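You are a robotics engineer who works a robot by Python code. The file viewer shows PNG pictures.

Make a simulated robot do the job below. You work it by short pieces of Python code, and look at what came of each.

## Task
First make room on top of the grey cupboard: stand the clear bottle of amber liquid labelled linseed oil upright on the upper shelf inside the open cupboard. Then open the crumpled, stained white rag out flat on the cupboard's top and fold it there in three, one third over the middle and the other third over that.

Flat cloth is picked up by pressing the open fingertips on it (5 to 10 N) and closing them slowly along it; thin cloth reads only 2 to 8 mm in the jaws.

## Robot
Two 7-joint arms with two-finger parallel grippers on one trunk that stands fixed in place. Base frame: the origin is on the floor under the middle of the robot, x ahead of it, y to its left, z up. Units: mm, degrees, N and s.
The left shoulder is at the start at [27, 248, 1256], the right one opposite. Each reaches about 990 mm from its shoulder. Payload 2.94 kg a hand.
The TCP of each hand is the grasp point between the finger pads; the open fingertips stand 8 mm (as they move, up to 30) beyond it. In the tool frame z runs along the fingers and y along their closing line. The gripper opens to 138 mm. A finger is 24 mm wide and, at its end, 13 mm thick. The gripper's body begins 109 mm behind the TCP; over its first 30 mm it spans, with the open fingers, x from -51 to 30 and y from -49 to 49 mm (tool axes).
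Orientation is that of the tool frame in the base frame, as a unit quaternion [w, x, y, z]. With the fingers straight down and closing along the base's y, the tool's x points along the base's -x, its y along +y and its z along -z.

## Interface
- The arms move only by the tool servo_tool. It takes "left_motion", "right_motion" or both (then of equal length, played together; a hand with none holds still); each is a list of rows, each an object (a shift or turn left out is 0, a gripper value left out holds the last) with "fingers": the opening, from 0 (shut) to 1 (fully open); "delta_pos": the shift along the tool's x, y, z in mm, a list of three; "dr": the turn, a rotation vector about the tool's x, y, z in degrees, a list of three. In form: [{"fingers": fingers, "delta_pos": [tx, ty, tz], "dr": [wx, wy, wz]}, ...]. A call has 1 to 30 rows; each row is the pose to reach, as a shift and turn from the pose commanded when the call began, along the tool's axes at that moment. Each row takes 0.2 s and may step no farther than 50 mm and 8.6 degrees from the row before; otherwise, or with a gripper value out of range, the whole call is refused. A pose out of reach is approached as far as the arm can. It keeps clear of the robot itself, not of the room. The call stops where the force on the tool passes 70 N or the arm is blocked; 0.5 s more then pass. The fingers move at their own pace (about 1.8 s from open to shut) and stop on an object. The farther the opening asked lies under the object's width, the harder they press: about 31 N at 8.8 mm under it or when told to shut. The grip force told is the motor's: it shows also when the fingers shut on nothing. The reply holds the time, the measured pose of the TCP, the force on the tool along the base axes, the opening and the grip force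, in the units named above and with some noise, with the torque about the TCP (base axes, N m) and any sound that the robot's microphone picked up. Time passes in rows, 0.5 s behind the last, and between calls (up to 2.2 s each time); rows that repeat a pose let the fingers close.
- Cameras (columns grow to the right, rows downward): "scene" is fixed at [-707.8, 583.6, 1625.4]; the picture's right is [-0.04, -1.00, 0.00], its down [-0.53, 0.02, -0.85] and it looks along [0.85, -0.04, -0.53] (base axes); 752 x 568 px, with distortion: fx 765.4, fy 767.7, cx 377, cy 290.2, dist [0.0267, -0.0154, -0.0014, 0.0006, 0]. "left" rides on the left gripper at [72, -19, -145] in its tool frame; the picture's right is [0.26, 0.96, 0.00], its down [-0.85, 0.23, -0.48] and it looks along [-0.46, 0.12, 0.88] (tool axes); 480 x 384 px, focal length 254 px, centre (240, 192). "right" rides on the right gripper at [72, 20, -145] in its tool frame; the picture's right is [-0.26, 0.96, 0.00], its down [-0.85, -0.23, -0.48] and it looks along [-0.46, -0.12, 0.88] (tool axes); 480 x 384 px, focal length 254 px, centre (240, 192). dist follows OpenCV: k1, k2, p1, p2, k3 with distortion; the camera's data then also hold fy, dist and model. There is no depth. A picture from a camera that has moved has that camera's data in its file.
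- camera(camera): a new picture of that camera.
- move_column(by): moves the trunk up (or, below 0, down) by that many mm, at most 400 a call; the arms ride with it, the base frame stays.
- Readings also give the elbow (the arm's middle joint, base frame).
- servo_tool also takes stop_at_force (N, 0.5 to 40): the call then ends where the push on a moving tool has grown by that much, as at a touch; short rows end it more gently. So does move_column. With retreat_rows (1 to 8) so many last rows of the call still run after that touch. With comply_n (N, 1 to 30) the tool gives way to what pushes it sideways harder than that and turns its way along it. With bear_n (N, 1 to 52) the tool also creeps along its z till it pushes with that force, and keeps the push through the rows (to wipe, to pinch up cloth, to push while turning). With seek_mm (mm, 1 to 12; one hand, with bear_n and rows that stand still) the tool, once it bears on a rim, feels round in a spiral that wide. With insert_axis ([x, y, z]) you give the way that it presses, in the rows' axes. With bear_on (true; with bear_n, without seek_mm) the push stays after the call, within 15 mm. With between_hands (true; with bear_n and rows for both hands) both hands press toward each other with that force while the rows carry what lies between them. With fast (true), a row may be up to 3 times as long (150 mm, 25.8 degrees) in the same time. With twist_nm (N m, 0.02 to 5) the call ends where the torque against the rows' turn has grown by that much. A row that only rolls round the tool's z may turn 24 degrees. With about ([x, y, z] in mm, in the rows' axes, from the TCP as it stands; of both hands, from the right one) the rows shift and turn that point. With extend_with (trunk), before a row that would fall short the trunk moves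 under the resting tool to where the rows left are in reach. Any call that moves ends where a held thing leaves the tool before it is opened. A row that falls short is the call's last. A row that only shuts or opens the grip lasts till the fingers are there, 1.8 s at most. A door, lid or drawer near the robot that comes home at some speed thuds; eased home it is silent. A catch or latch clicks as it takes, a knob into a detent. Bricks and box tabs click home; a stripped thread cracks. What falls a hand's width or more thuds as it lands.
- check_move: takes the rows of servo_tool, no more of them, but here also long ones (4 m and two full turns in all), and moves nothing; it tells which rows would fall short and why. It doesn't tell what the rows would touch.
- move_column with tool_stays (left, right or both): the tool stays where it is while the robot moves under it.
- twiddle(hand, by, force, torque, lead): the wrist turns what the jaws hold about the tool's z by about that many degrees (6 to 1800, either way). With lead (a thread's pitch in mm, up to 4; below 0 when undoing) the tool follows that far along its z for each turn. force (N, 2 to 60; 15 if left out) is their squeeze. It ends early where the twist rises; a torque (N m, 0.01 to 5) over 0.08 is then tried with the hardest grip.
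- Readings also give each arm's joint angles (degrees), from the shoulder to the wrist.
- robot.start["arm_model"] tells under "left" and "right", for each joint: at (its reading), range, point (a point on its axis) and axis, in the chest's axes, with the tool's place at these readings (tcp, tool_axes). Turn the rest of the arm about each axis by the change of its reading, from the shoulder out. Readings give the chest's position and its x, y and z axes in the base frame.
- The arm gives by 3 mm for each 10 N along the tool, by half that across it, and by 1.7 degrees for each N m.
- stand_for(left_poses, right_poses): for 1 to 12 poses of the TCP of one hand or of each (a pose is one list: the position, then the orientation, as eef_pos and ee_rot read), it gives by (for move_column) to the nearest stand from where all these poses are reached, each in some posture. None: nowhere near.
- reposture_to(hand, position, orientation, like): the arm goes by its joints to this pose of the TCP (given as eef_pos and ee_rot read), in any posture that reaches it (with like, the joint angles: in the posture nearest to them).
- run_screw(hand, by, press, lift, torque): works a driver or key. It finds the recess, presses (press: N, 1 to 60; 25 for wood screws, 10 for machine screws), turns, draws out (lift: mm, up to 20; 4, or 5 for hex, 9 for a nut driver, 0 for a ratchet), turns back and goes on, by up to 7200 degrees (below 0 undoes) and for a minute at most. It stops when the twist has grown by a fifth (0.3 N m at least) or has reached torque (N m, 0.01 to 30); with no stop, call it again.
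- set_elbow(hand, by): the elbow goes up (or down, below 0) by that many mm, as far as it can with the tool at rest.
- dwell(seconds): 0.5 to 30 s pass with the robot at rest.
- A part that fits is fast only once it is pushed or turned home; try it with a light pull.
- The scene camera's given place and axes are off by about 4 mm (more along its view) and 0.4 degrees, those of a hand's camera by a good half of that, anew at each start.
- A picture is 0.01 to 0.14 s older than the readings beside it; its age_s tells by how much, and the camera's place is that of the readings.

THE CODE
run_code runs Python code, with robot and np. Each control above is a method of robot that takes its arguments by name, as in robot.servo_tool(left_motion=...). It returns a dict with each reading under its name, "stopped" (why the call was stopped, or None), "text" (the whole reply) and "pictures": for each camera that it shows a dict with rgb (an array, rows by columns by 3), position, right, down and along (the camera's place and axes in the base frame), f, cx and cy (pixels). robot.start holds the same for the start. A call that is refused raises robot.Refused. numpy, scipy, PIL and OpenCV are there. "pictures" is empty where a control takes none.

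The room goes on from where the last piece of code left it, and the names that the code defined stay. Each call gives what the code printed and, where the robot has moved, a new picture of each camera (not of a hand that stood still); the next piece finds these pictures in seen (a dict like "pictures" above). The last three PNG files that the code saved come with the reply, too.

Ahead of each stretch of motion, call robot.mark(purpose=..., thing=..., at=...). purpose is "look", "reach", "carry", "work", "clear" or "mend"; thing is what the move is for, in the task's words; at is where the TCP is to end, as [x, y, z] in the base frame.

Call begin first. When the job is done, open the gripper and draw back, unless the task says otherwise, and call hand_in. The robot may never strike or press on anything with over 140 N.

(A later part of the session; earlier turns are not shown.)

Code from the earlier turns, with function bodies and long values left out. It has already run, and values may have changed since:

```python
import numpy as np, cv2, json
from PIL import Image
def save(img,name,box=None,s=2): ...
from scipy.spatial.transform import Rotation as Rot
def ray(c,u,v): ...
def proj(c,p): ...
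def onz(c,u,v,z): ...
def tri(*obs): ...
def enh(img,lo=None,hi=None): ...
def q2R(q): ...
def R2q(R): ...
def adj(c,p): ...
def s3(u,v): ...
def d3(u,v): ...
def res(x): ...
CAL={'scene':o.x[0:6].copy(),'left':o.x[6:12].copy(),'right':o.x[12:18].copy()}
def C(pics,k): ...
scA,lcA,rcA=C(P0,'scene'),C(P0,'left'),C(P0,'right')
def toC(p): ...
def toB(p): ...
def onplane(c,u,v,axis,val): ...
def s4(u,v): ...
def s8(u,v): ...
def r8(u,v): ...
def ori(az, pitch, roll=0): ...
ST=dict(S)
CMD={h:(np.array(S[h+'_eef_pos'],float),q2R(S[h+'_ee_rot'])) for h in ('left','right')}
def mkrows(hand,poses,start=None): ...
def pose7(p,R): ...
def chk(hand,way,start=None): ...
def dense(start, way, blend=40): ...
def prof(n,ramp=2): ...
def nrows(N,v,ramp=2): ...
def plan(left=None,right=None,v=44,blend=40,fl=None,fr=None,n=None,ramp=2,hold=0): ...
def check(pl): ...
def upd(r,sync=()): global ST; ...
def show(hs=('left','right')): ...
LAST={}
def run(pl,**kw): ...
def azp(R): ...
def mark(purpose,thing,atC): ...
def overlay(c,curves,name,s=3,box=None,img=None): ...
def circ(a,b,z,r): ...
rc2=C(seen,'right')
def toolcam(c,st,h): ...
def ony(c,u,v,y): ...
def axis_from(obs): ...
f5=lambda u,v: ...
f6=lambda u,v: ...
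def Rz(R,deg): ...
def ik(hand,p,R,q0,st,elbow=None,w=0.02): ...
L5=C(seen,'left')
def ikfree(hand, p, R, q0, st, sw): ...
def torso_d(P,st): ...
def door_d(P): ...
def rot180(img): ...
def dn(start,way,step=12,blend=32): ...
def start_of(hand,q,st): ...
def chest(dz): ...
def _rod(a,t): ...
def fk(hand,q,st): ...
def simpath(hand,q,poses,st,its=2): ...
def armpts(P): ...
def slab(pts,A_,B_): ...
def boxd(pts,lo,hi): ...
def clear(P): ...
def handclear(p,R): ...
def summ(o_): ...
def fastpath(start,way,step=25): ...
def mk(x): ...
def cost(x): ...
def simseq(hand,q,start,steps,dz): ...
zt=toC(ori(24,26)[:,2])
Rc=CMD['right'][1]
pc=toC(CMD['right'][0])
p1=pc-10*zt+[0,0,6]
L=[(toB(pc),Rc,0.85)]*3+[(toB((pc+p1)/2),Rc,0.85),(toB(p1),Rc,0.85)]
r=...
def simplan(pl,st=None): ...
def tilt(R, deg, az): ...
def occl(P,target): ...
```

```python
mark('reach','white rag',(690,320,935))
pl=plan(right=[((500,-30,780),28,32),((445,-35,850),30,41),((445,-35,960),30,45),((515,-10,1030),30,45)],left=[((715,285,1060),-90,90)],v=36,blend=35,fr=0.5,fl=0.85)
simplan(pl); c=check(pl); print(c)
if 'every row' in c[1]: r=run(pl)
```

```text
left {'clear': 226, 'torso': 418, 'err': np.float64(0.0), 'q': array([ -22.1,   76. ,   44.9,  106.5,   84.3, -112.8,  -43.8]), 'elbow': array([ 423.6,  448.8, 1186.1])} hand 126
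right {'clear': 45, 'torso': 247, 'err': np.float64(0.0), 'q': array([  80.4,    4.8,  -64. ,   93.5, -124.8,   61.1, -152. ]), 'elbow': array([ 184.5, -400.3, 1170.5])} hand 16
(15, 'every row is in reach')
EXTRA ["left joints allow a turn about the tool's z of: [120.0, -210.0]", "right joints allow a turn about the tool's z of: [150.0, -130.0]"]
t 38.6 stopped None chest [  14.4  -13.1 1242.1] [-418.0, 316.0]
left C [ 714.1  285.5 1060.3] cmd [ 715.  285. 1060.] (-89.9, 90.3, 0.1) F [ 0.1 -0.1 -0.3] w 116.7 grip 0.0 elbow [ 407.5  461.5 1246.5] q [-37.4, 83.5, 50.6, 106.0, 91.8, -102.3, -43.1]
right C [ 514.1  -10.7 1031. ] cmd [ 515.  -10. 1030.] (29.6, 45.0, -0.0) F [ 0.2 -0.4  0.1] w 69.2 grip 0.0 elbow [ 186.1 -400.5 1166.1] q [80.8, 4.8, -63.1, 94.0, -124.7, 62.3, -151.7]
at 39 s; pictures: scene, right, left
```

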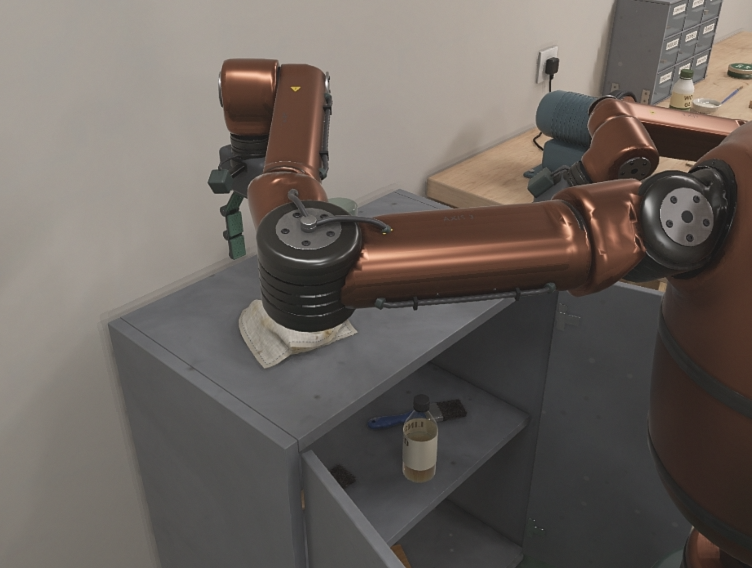

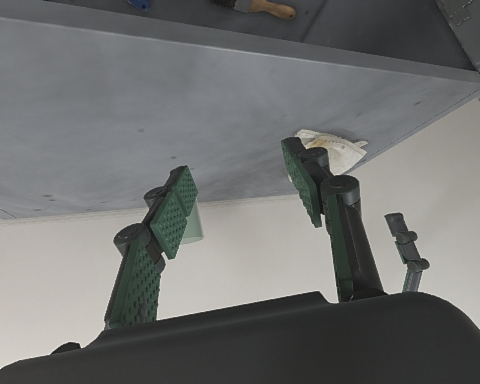

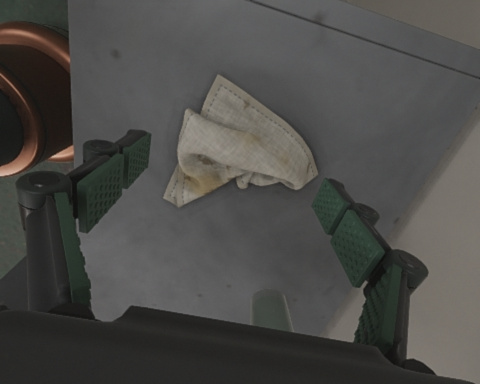

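```python
L7=C(seen,'left'); R7=C(seen,'right'); S7=C(seen,'scene')
def ortho(c,a0,a1,b0,b1,z=902,s=4,grid=50,gain=None):
    # top-down picture: up = +a (away), left = +b
    A_,B_=np.meshgrid(np.arange(a1,a0,-1/s),np.arange(b1,b0,-1/s),indexing='ij')
    P_=toB(np.stack([A_.ravel(),B_.ravel(),np.full(A_.size,z)],1))-c['position']
    x,y,w=P_@c['right'],P_@c['down'],P_@c['along']; x=x/w;y=y/w
    if 'dist' in c:
        k1,k2,p1,p2,k3=c['dist']; r2=x*x+y*y; rad=1+k1*r2+k2*r2*r2
        x,y=x*rad+2*p1*x*y+p2*(r2+2*x*x),y*rad+p1*(r2+2*y*y)+2*p2*x*y
    u=(c['f']*x+c['cx']-0.5); v=(c.get('fy',c['f'])*y+c['cy']-0.5); u[w<=0]=-99
    img=np.asarray(c['rgb']) if gain is None else enh(c['rgb'],*gain)
    im=cv2.remap(img,u.reshape(A_.shape).astype(np.float32),v.reshape(A_.shape).astype(np.float32),cv2.INTER_CUBIC).copy()
    ov=im.copy()
    for a in range(int(np.ceil(a0/grid)*grid),int(a1),grid):
        y_=int((a1-a)*s); cv2.line(ov,(0,y_),(im.shape[1],y_),(0,255,255),1); cv2.putText(im,str(a),(2,y_-3),0,0.55,(255,255,0),1);cv2.putText(ov,str(a),(2,y_-3),0,0.55,(255,255,0),1)
    for b in range(int(np.ceil(b0/grid)*grid),int(b1),grid):
        x_=int((b1-b)*s); cv2.line(ov,(x_,0),(x_,im.shape[0]),(0,255,255),1); cv2.putText(im,str(b),(x_+2,14),0,0.55,(255,255,0),1);cv2.putText(ov,str(b),(x_+2,14),0,0.55,(255,255,0),1)
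    return cv2.addWeighted(im,0.72,ov,0.28,0)
Image.fromarray(ortho(L7,600,880,120,400,905,4,gain=(30,190))).save('a.png')
save(enh(L7['rgb'],30,190),'b.png',(150,60,330,220),7)
save(R7['rgb'],'c.png',(280,110,390,190),10)
```

```text
at 39 s; pictures: a.png, b.png, c.png
```

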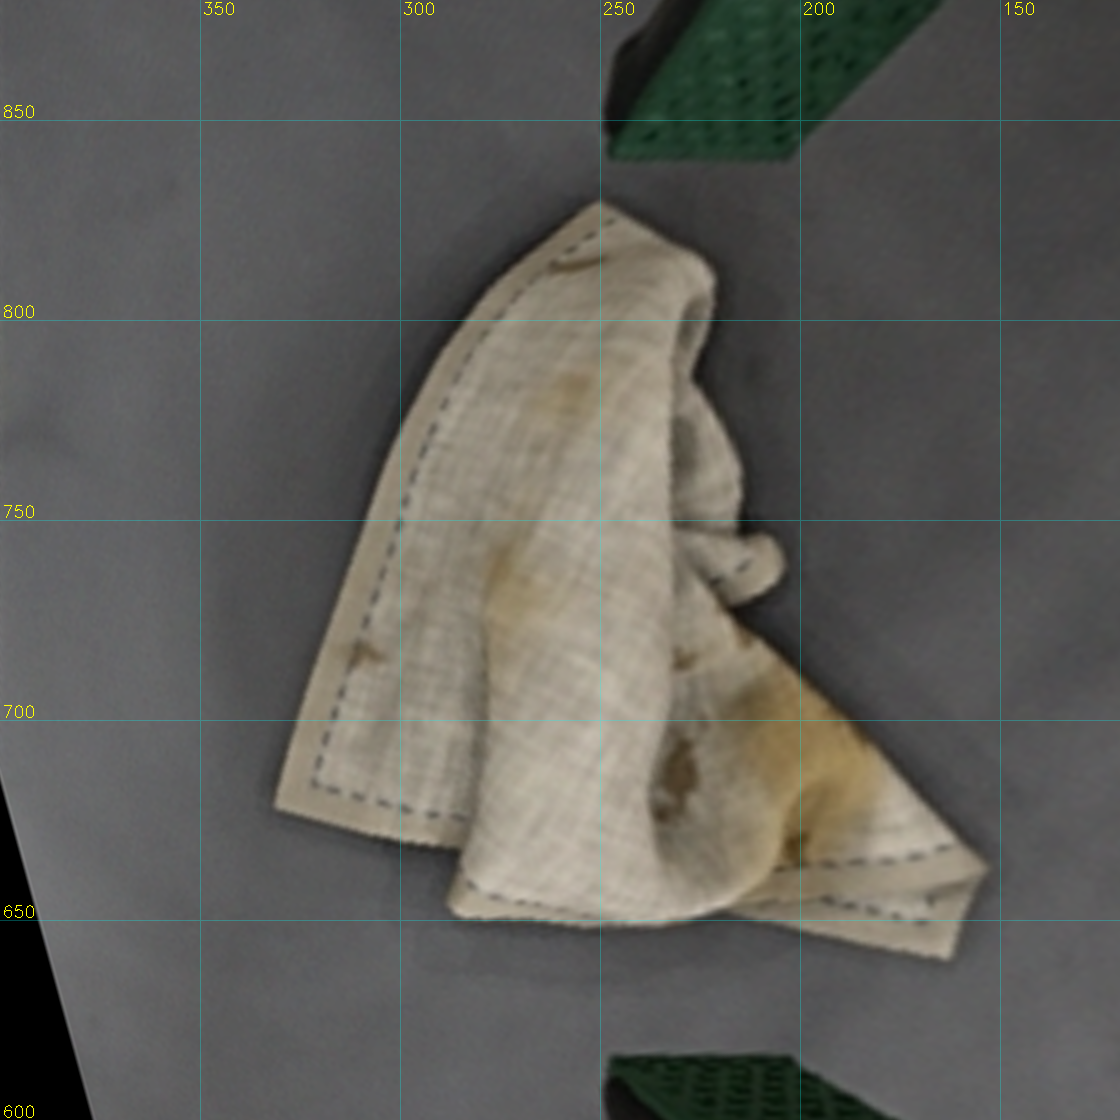

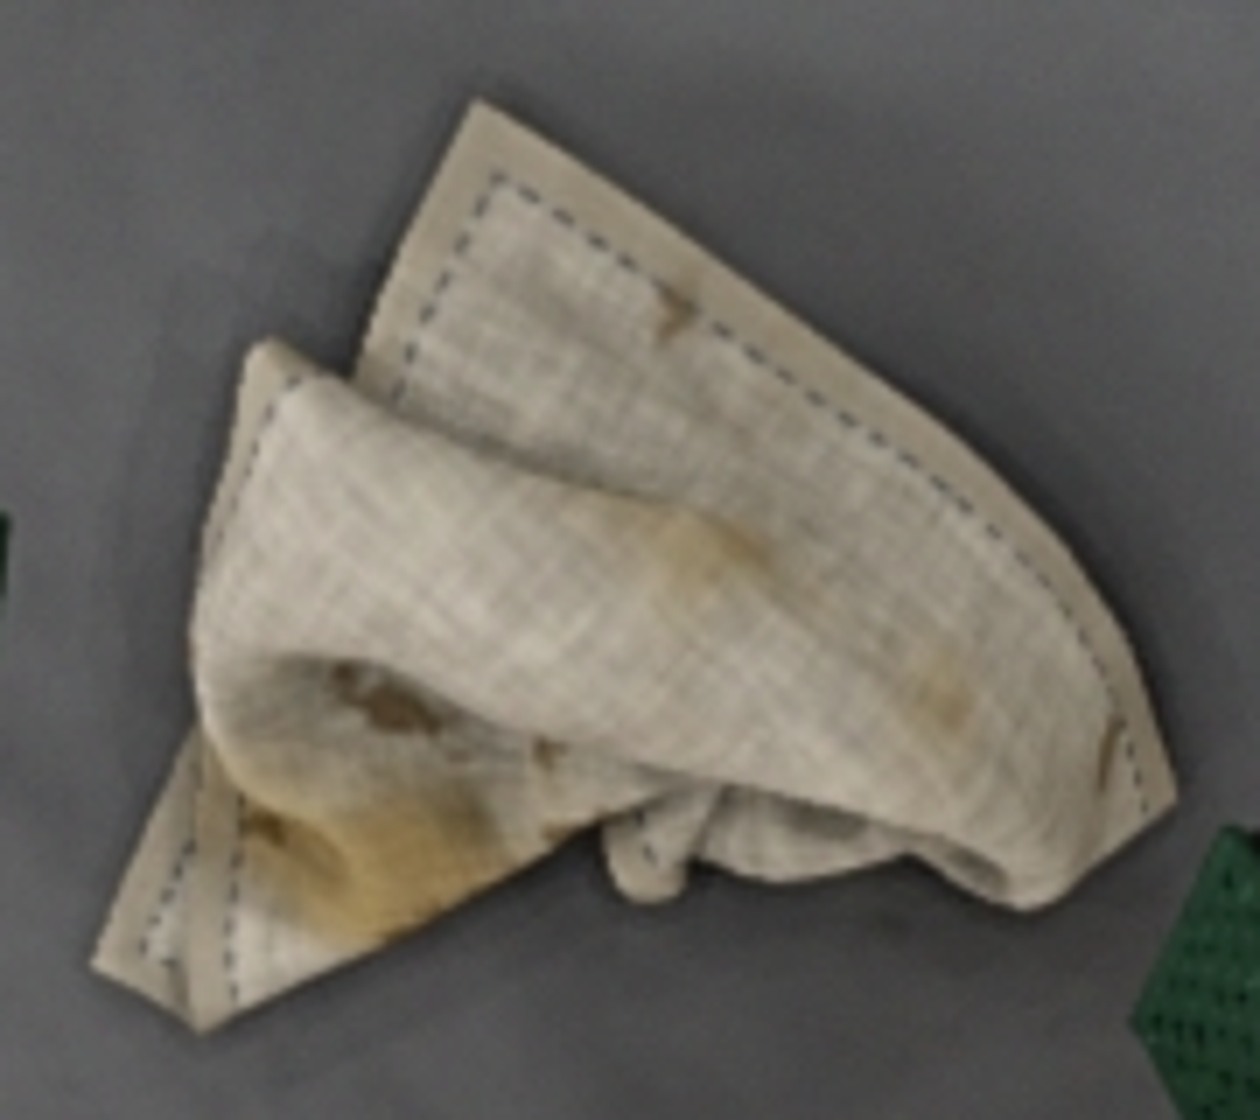

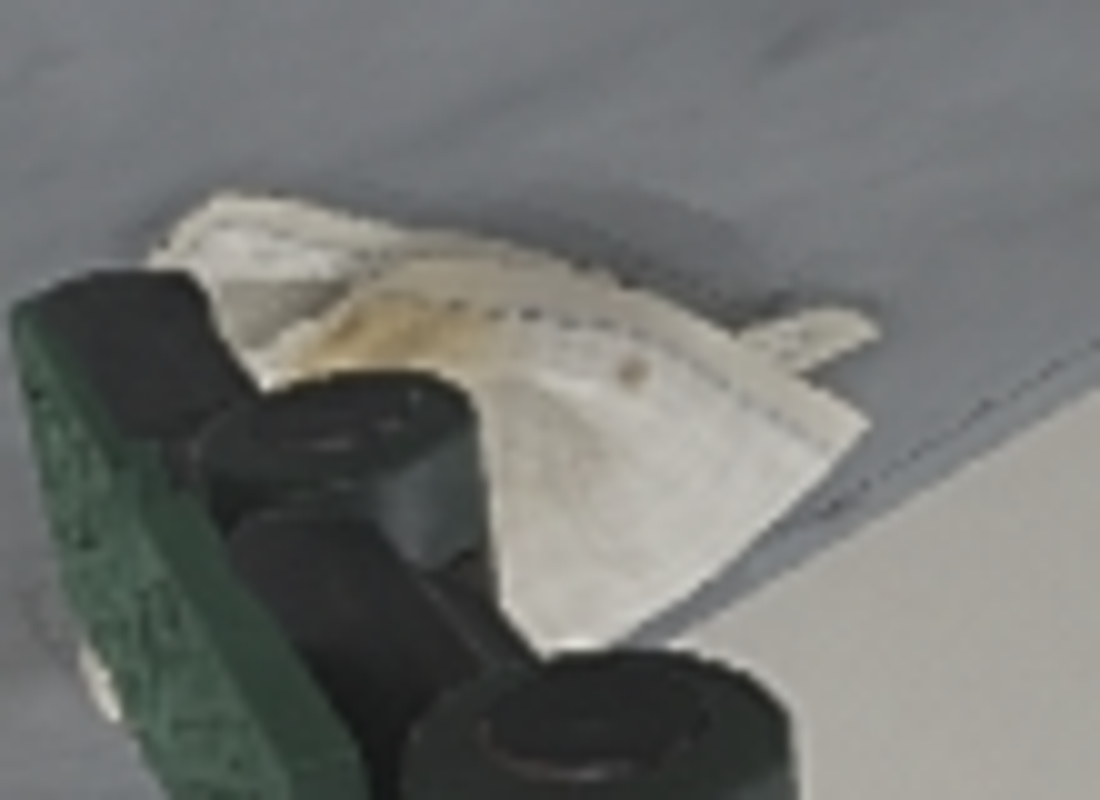

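```python
b7=lambda u,v:(150+u/7,60+v/7); c10=lambda u,v:(320+u/10,55+v/10); r10=lambda u,v:(280+u/10,110+v/10)
def T(*o): p,e=tri(*o); return toC(p),e
print('c1',T((L7,*b7(478,98)),(scA,*r8(355,708)),(rc2,*c10(1132,163)),(R7,*r10(880,330))))
print('c2',T((L7,*b7(90,965)),(scA,*r8(1103,418)),(rc2,*c10(385,157)),(R7,*r10(222,195))))
print('ridge tip',T((L7,*b7(262,340)),(scA,*r8(562,537)),(rc2,*c10(1112,305)),(R7,*r10(870,420))))
print('loop tip',T((L7,*b7(200,1035)),(scA,*r8(1016,313)),(rc2,*c10(300,350))))
print('far fold',T((L7,*b7(1177,800)),(L5,300+955/8,825/8),(lcA,*d3(1175,288))))
print('stain on B',T((L7,*b7(678,305)),(scA,*r8(318,580))))
for uv in ((560,600),(600,592),(700,572),(800,540),(900,500),(460,668),(520,630)): print(onplane(scA,*r8(*uv),2,901))
# average several stills for a cleaner look
def still(cam,n=6):
    ps=[robot.camera(camera=cam)['pictures'][cam] for _ in range(n)]
    c=adj(ps[-1],CAL[cam]); c['rgb']=np.mean([np.asarray(p['rgb'],float) for p in ps],0).round().astype(np.uint8); return c
S7=still('scene'); save(enh(S7['rgb'],40,210),'a.png',(230,310,330,380),14)
save(enh(rc2['rgb'],60,200),'c.png',(370,60,445,100),18)
```

```text
c1 (array([680.1, 330.8, 900. ]), [1.9, 0.8, 1.4, 0.3])
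c2 (array([641. , 160.5, 899.9]), [1.8, 1.6, 0.7, 0.6])
ridge tip (array([658.7, 292.9, 930.4]), [2.5, 1.7, 1.6, 0.4])
loop tip (array([665.7, 160.4, 914.8]), [1.8, 1.8, 0.9])
far fold (array([829.5, 251.1, 906.9]), [0.5, 0.6, 0.1])
stain on B (array([716.8, 310.1, 901.7]), [0.0, 0.0])
[676.9 281.4 901. ]
[673.  274.2 901. ]
[663.2 256.2 901. ]
[656.3 235.2 901. ]
[651.3 211.8 901. ]
[674.7 309.5 901. ]
[675.3 293.4 901. ]
at 39 s; pictures: a.png, c.png
```

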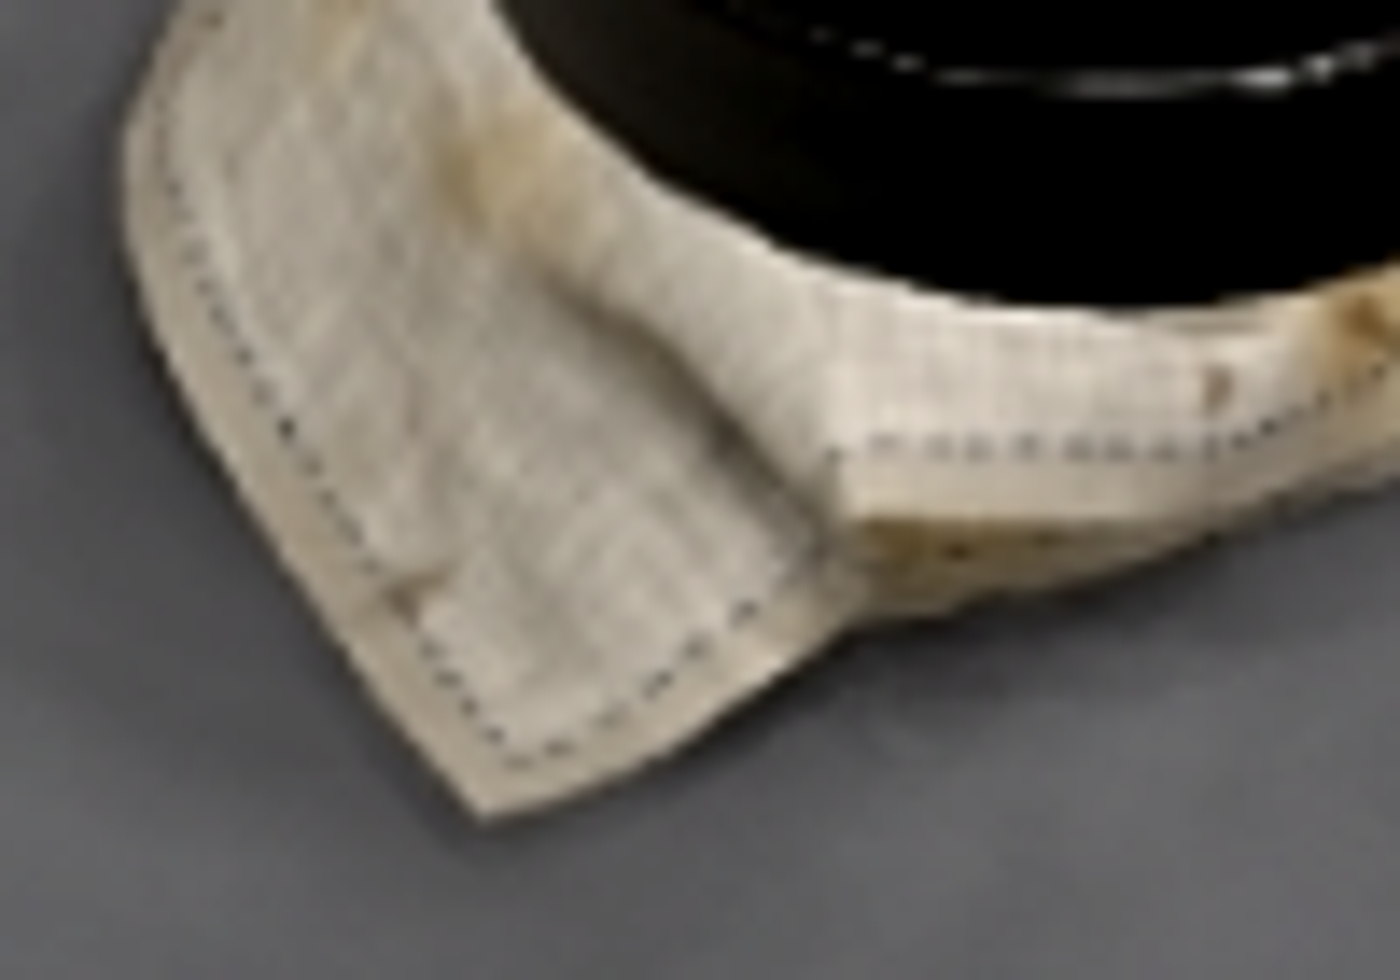

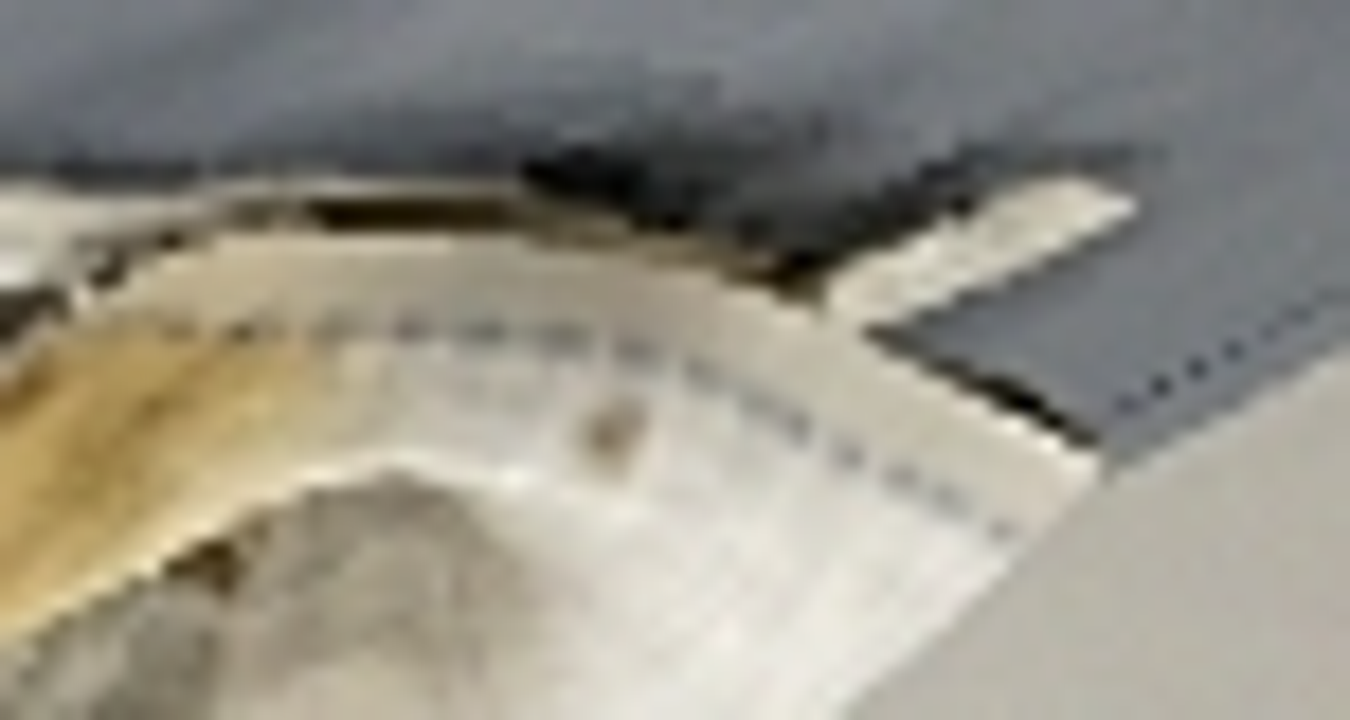

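```python
def pinch(spec,force=7,w0=38,pre=5):
    # spec: hands to pinch with, at their commanded poses
    ws=[w0]*pre+list(np.arange(w0-7,6,-7))+[0,0,0]
    pl={h:[(CMD[h][0],CMD[h][1],w/138) for w in ws] for h in spec}
    return run(pl,bear_n=force)
mark('reach','white rag',(699,310,931))
pl=plan(left=[((700,308,975),-104,90),((699,310,937),-104,90)],v=26,blend=20,fl=38/138,hold=1)
print(check(pl)); r=run(pl)
```

```text
(8, 'every row is in reach')
EXTRA ["left joints allow a turn about the tool's z of: [110.0, -240.0]"]
t 40.6 stopped None chest [  14.2  -13.9 1238.4] [-413.0, 322.0]
left C [697.8 309.9 938.5] cmd [699. 310. 937.] (-103.9, 90.3, 0.2) F [-0.2  0.4 -0.5] w 38.4 grip 0.1 elbow [ 382.   478.  1200.3] q [-39.6, 76.4, 38.2, 108.5, 83.0, -89.5, -59.8]
at 41 s; pictures: scene, left
```

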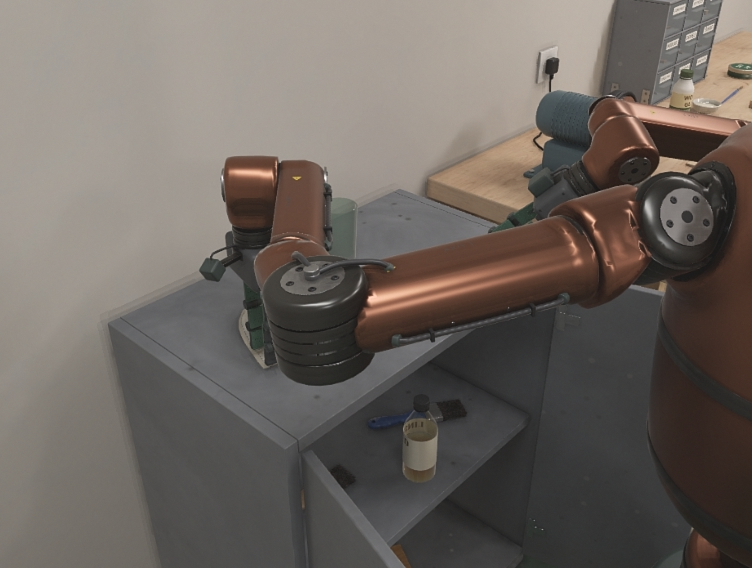

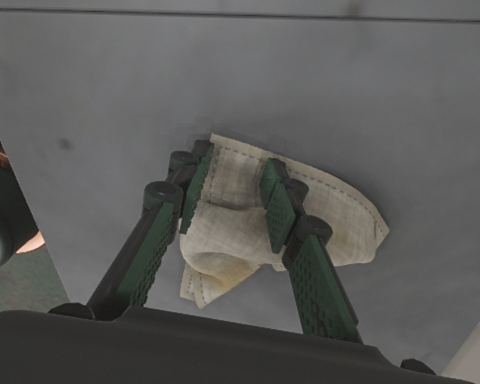

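```python
L8=C(seen,'left')
def foot(hand,w=None,z=902,pose=None):
    p,R=pose or (np.array(ST[hand+'_eef_pos']),q2R(ST[hand+'_ee_rot'])); w=ST[hand+'_width'] if w is None else w; out=[]
    for s_ in (-1,1):
        loc=np.array([[x,s_*(w/2+y),29] for x,y in ((-12,0),(12,0),(12,13),(-12,13),(-12,0))]); P_=toC(p+loc@R.T)
        if z is not None: P_[:,2]=z
        out.append(P_)
    return out
overlay(L8,foot('left')+foot('left',z=None),'a.png',8,(160,110,320,240))
print('c1',onplane(L8,212,133.5,2,901))
```

```text
c1 [680.1 332.2 901. ]
at 41 s; pictures: a.png
```

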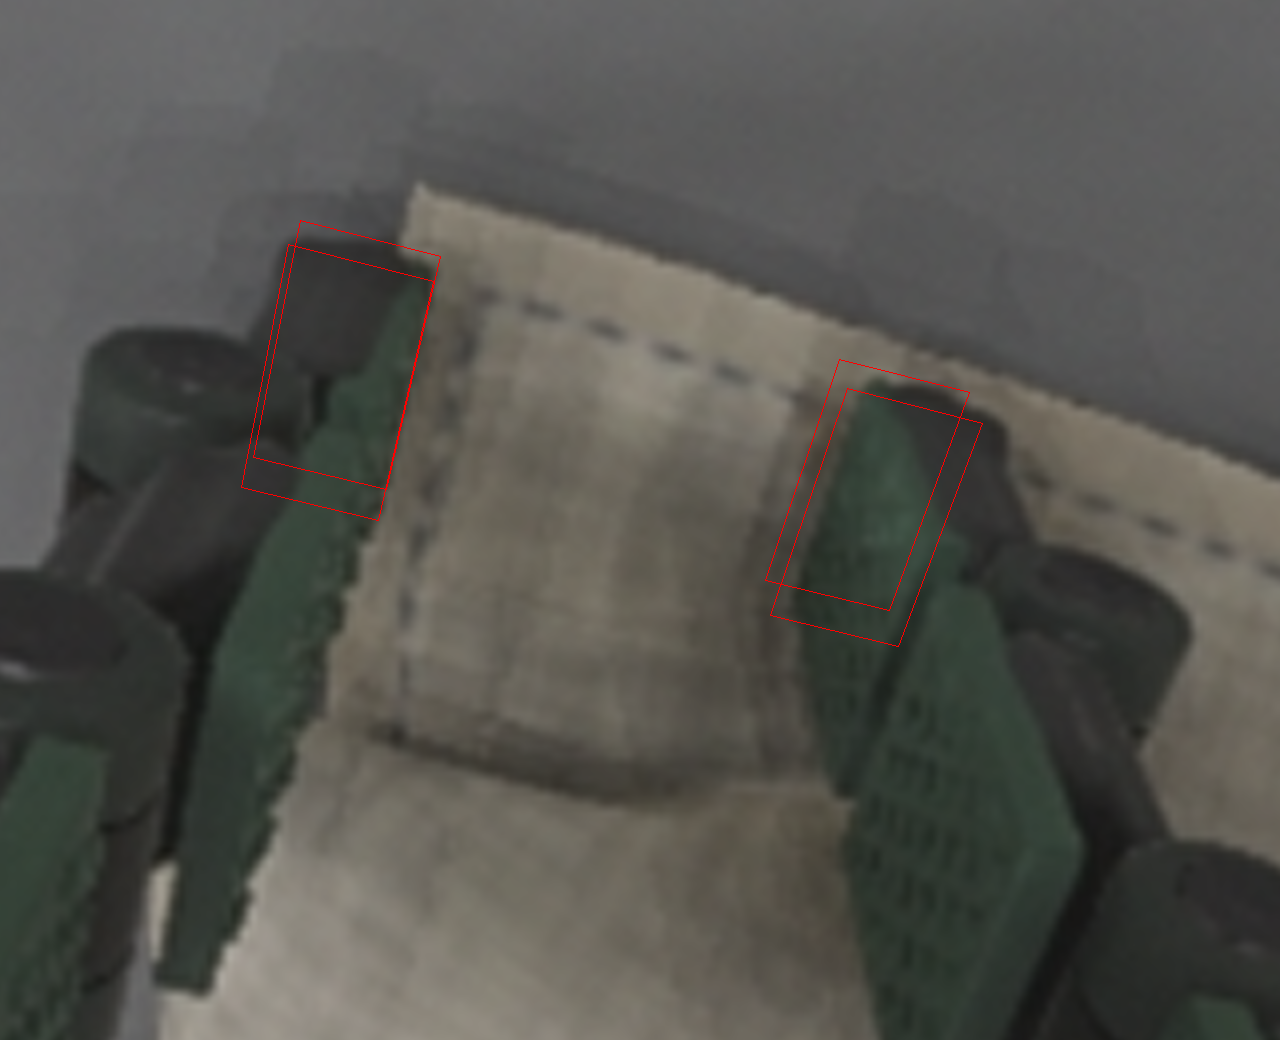

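```python
mark('work','white rag',(699,310,931))
r=pinch(['left'])
```

```text
EXTRA ["left joints allow a turn about the tool's z of: [110.0, -240.0]"]
t 67.1 stopped None chest [  13.6  -14.1 1238.4] [-413.0, 322.0]
left C [698.2 310.3 927.9] cmd [698.2 310.3 927.9] (-104.1, 90.1, 0.5) F [0.8 0.4 7.5] w 3.0 grip 9.4 elbow [ 380.4  480.3 1198.4] q [-39.0, 75.9, 36.5, 108.2, 82.2, -88.3, -60.2]
at 67 s; pictures: scene, left
```

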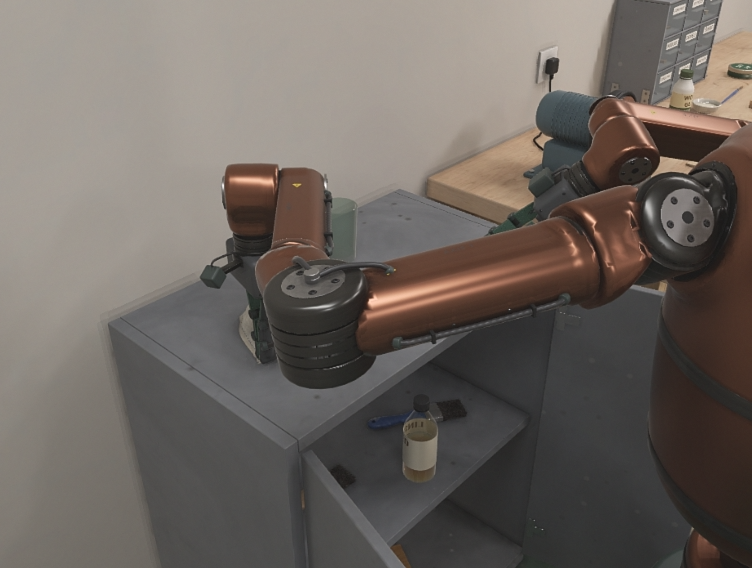

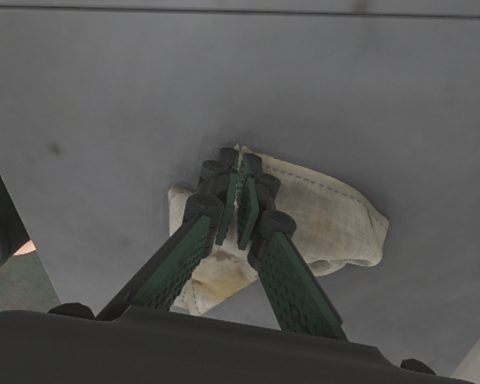

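```python
save(enh(seen['left']['rgb'],20,180),'a.png',(170,120,310,260),7)
print(LAST['r']['text'][-900:])
for end,R in (((660,60,1260),tilt(ori(-150,90),20,-15)),((660,60,1260),ori(-150,90)),((680,90,1280),tilt(ori(-180,90),25,-10)),((650,100,1240),tilt(ori(-130,90),15,-10))):
    pl=plan(left=[((700,290,1060),-110,90),(end,R)],v=36,blend=80)
    o_=simplan(pl); print(check(pl),occl(o_[-1][1],(end[0],end[1],1000)))
```

```text
t: 67.1
left_eef_pos: [274.3, 713.1, 927.9]
left_ee_rot: [0.001, 0.493, 0.87, 0.004]
left_ft_force: [0.3, 0.8, 7.5]
left_mean force: [-0.32, 0.25, 6.73]
left_wrist_torque: [0.02, -0.01, -0.03]
left_width: 3.0
left_finger_force: 9.4
left_joint angles: [-39.0, 75.9, 36.5, 108.2, 82.2, -88.3, -60.2]
left_elbow: [-70.6, 608.6, 1198.4]
right_eef_pos: [370.3, 355.4, 1030.2]
right_ee_rot: [0.305, -0.56, 0.735, 0.232]
right_ft_force: [-0.3, 0.6, -0.4]
right_mean force: [-0.01, 0.07, 0.01]
right_wrist_torque: [0.0, 0.02, 0.0]
right_width: 69.2
right_finger_force: 0.1
right_joint angles: [81.1, 4.9, -62.8, 94.1, -124.5, 62.6, -151.7]
right_elbow: [414.8, -153.4, 1164.5]
left joints allow a turn about the tool's z of: [110.0, -240.0]
trunk travel left (down, up): [-413.0, 322.0]
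chest position: [19.6, -0.3, 1238.4]
chest axes: [[0.9987, 0.0, -0.0517], [0.0, 1.0, -0.0001], [0.0517, 0.0001, 0.9987]]
left {'clear': 221, 'torso': 463, 'err': np.float64(0.0), 'q': array([ -27.8,  104.6,   64.2,  121.5,  102.6, -101.4,  -69.1]), 'elbow': array([ 464.7,  390.7, 1353.8])} hand 5
(15, 'every row is in reach') 47
left {'clear': 221, 'torso': 449, 'err': np.float64(0.0), 'q': array([ -29. ,  115.5,   58. ,  102.4,  120. , -106.1,  -77.3]), 'elbow': array([ 473.8,  345.1, 1405.8])} hand 5
(15, 'every row is in reach') 93
left {'clear': 222, 'torso': 465, 'err': np.float64(0.0), 'q': array([ -28.1,  101.5,   66.9,  121.4,   96.8, -104.4, -103.1]), 'elbow': array([ 460.3,  402. , 1338.9])} hand 5
(18, 'every row is in reach') 40
left {'clear': 221, 'torso': 465, 'err': np.float64(0.0), 'q': array([ -29.7,  100. ,   66.3,  122. ,  104.5, -106.7,  -51.8]), 'elbow': array([ 457.7,  407.9, 1330.6])} hand 4
(14, 'every row is in reach') 38
at 67 s; pictures: scene, a.png
```

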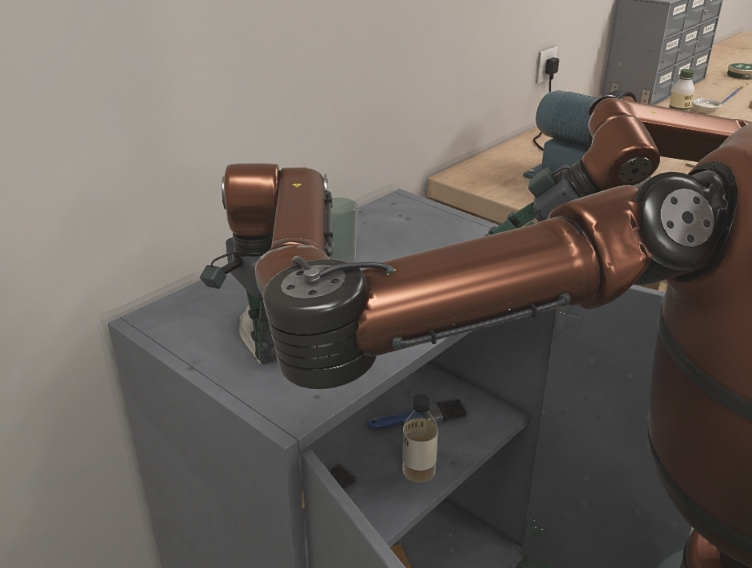

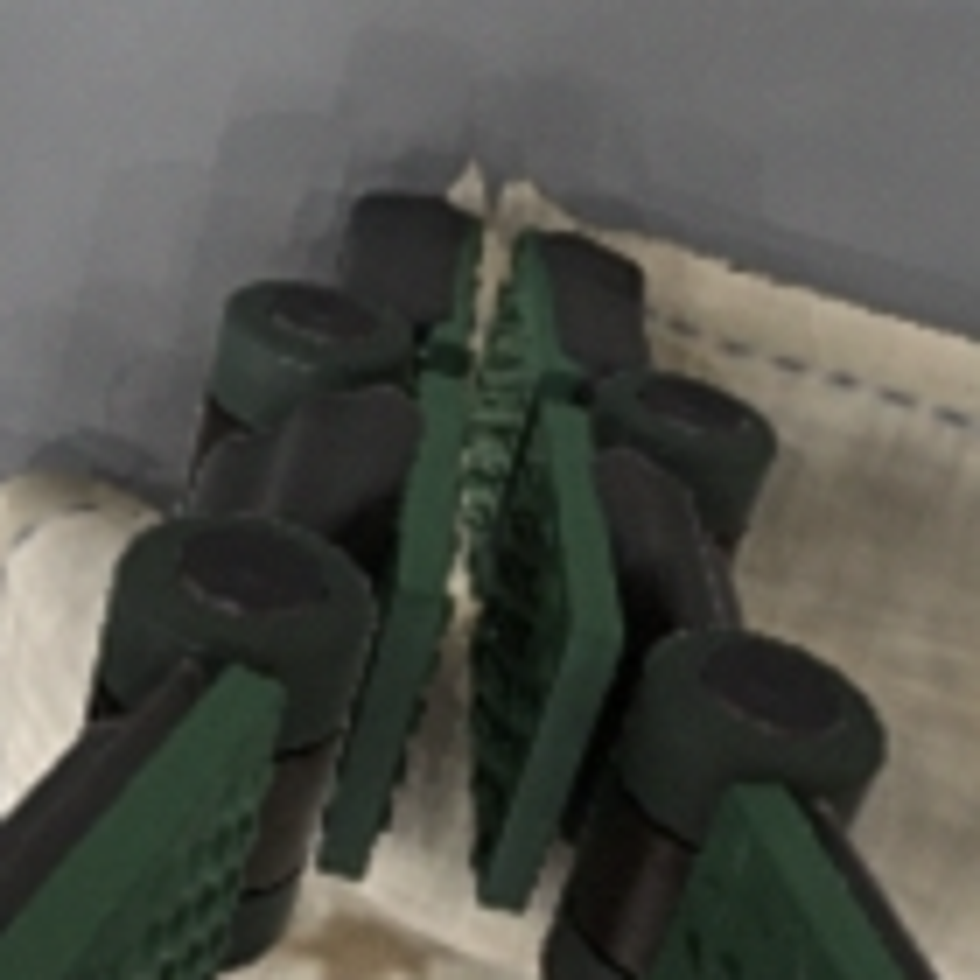

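```python
mark('work','white rag',(680,85,1275))
pl=plan(left=[((703,275,1130),-115,90),((680,85,1275),tilt(ori(-160,90),8,-15))],v=30,blend=90,ramp=3,hold=3)
simplan(pl); c=check(pl); print(c)
if 'every row' in c[1]: r=run(pl)
```

```text
left {'clear': 217, 'torso': 457, 'err': np.float64(0.0), 'q': array([ -28.9,  110. ,   62.6,  105.6,  111.7, -107.3,  -88.5]), 'elbow': array([ 469.8,  369.3, 1380.9])} hand 1
(22, 'every row is in reach')
EXTRA ["left joints allow a turn about the tool's z of: [80.0, -260.0]"]
t 71.6 stopped None chest [  14.3  -13.9 1238.8] [-413.0, 322.0]
left C [ 683.2   84.3 1271.9] cmd [ 680.   85. 1275.] (-159.9, 96.4, 4.4) F [-0.5 -0.2  0.9] w 3.0 grip 9.3 elbow [ 469.4  369.1 1380.9] q [-31.8, 110.5, 64.6, 105.0, 111.5, -106.6, -88.4]
at 72 s; pictures: scene, left
```

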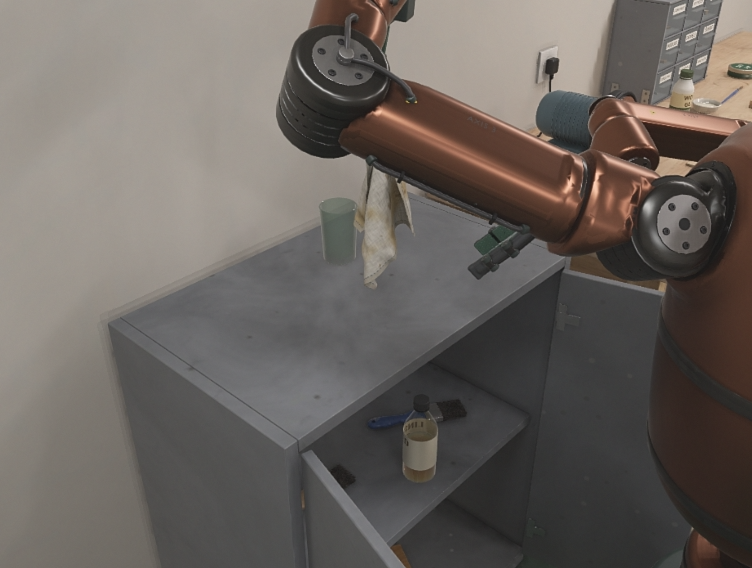

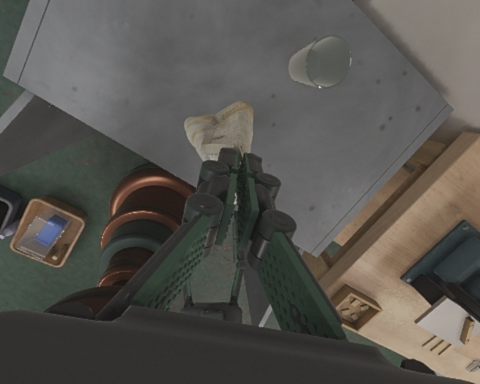

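```python
S9=still('scene',4); R9=still('right',4); L9=still('left',4)
save(enh(S9['rgb'],40,230),'a.png',(330,150,450,300),8)
save(R9['rgb'],'b.png',None,3)
save(enh(L9['rgb'],30,200),'c.png',(160,80,290,210),8)
```

```text
at 77 s; pictures: a.png, b.png, c.png
```

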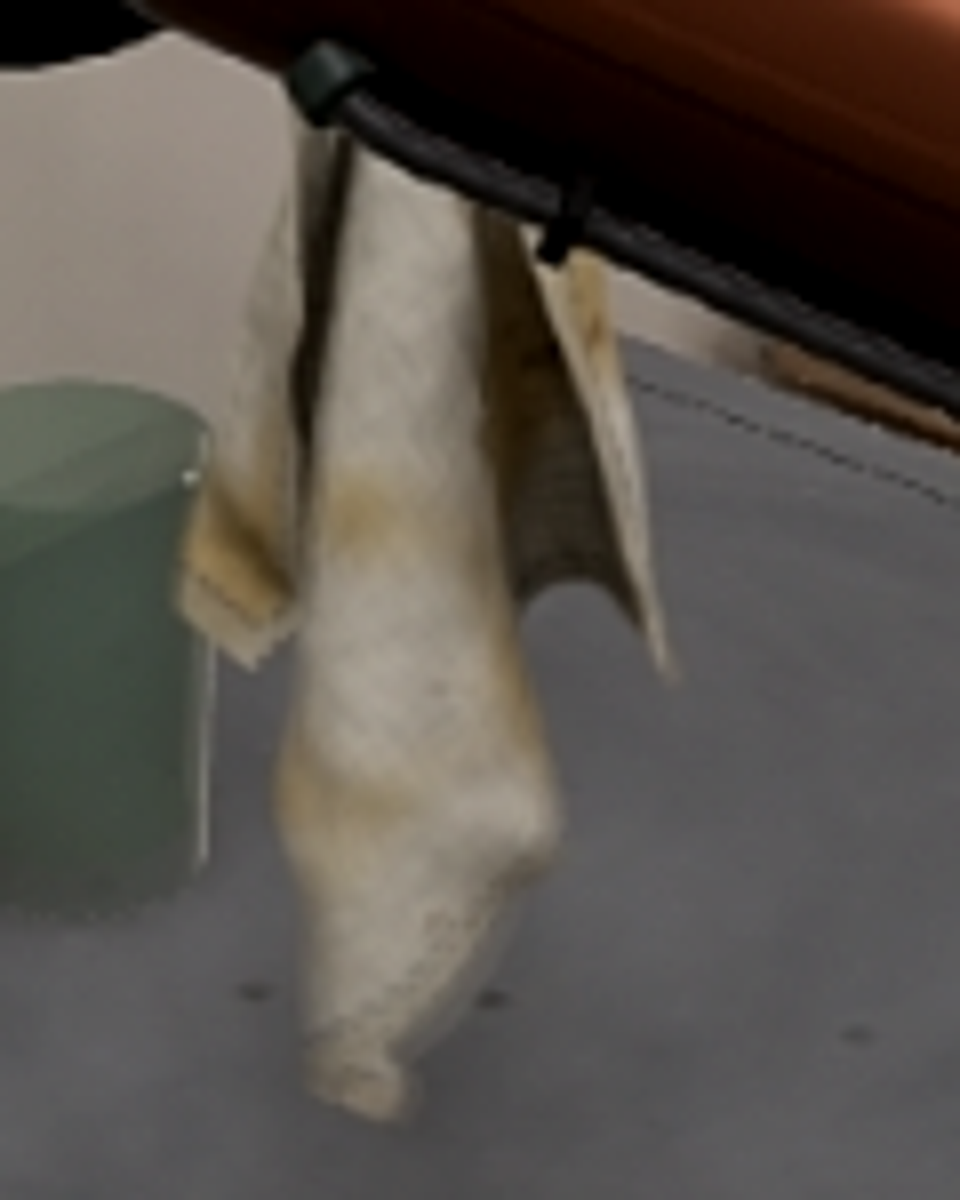

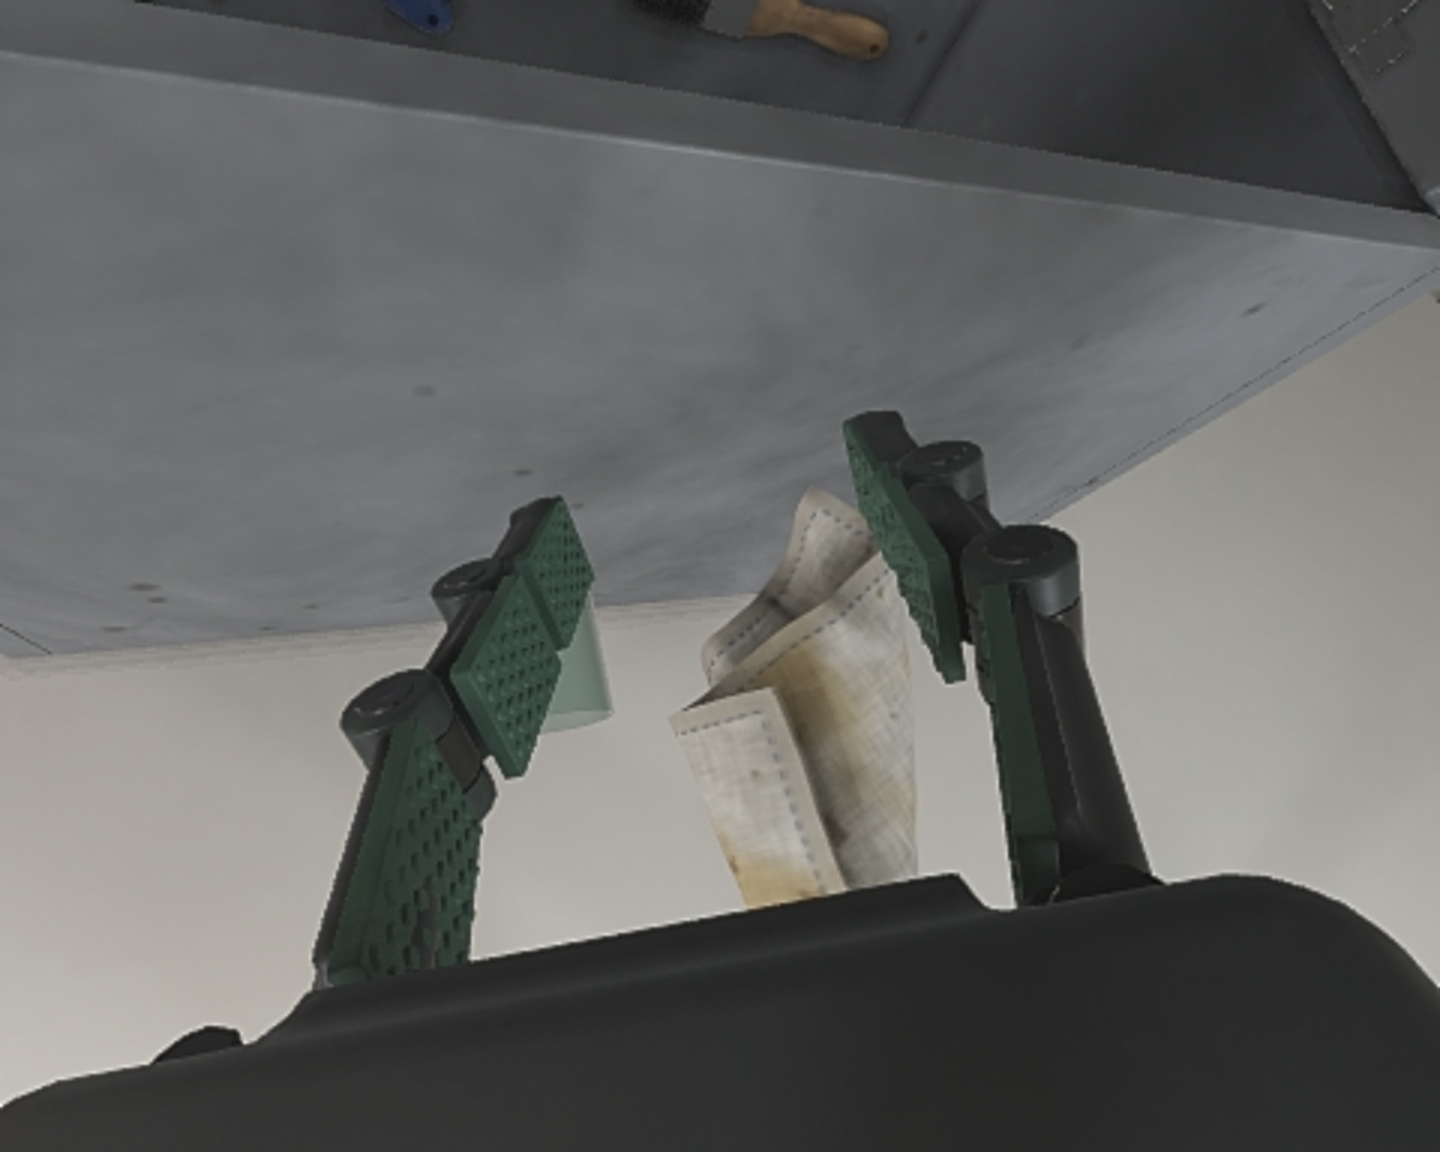

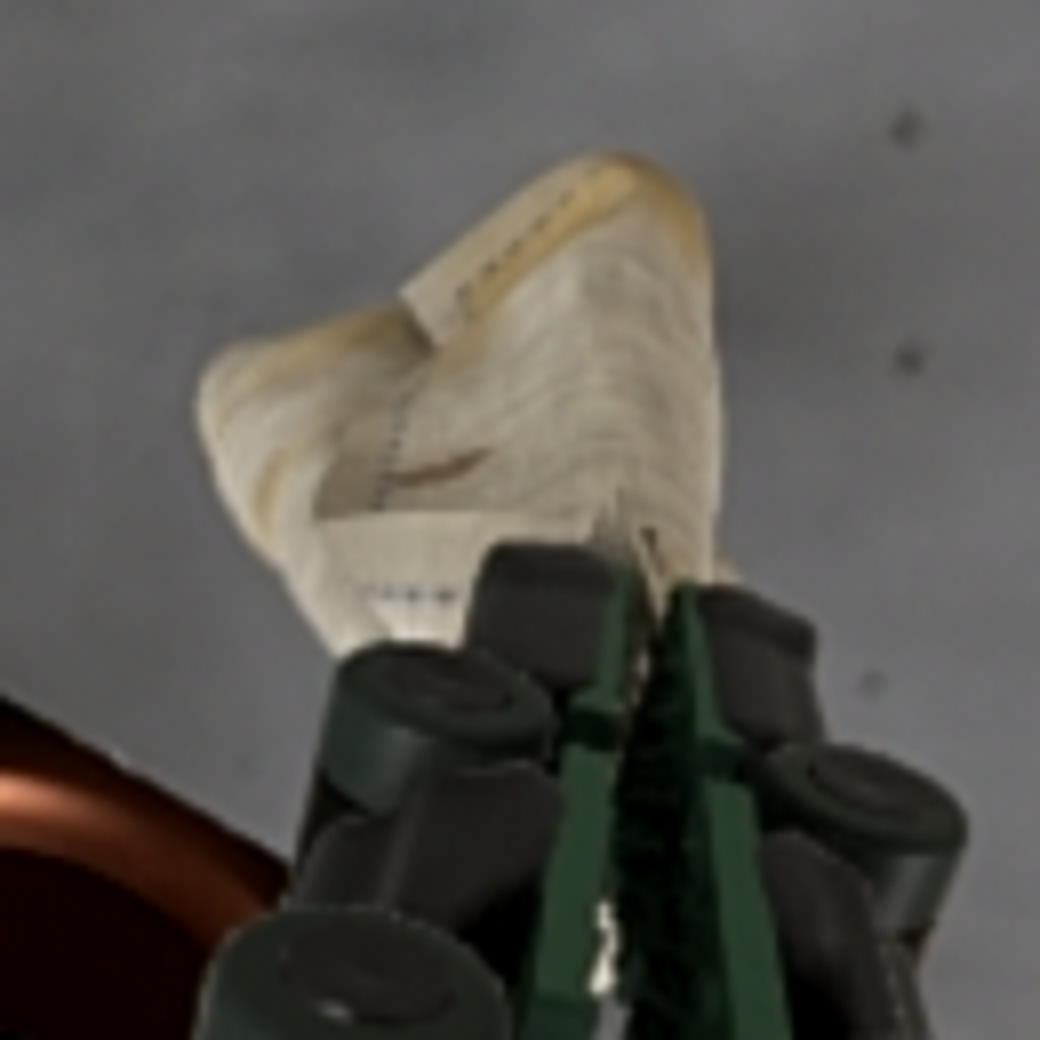

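```python
S9=still('scene',1); R9=still('right',1); L9=still('left',1)
save(enh(S9['rgb'],40,230),'a.png',(330,150,450,300),8)
save(enh(R9['rgb'],60,230),'b.png',(200,150,330,310),8)
a8=lambda u,v:(330+u/8,150+v/8)
print('c2',T((S9,*a8(672,685)),(R9,*d3(773,688))))
print('fold',T((S9,*a8(625,612)),(R9,*d3(672,716))))
print('edge A up',T((S9,*a8(545,290)),(R9,*d3(848,890))))
print('low',T((S9,*a8(375,1118)),(R9,*d3(815,488))))
print('c4',T((S9,*a8(250,672)),(L9,160+400/8,80+296/8)))
p=toC(np.array(ST['left_eef_pos'])+q2R(ST['left_ee_rot'])@[0,0,29]); print('tip',p)
```

```text
c2 (array([ 623.3,   44.8, 1041.5]), [0.2, 0.2])
fold (array([ 659.2,   17.3, 1038.6]), [2.5, 2.5])
edge A up (array([ 644.7,   64. , 1121.9]), [6.9, 6.9])
low (array([654.6, 100.7, 948. ]), [1.5, 1.5])
c4 (array([ 684.3,  107.2, 1047.2]), [0.3, 0.3])
tip [ 687.    83.3 1243.2]
at 80 s; pictures: a.png, b.png
```

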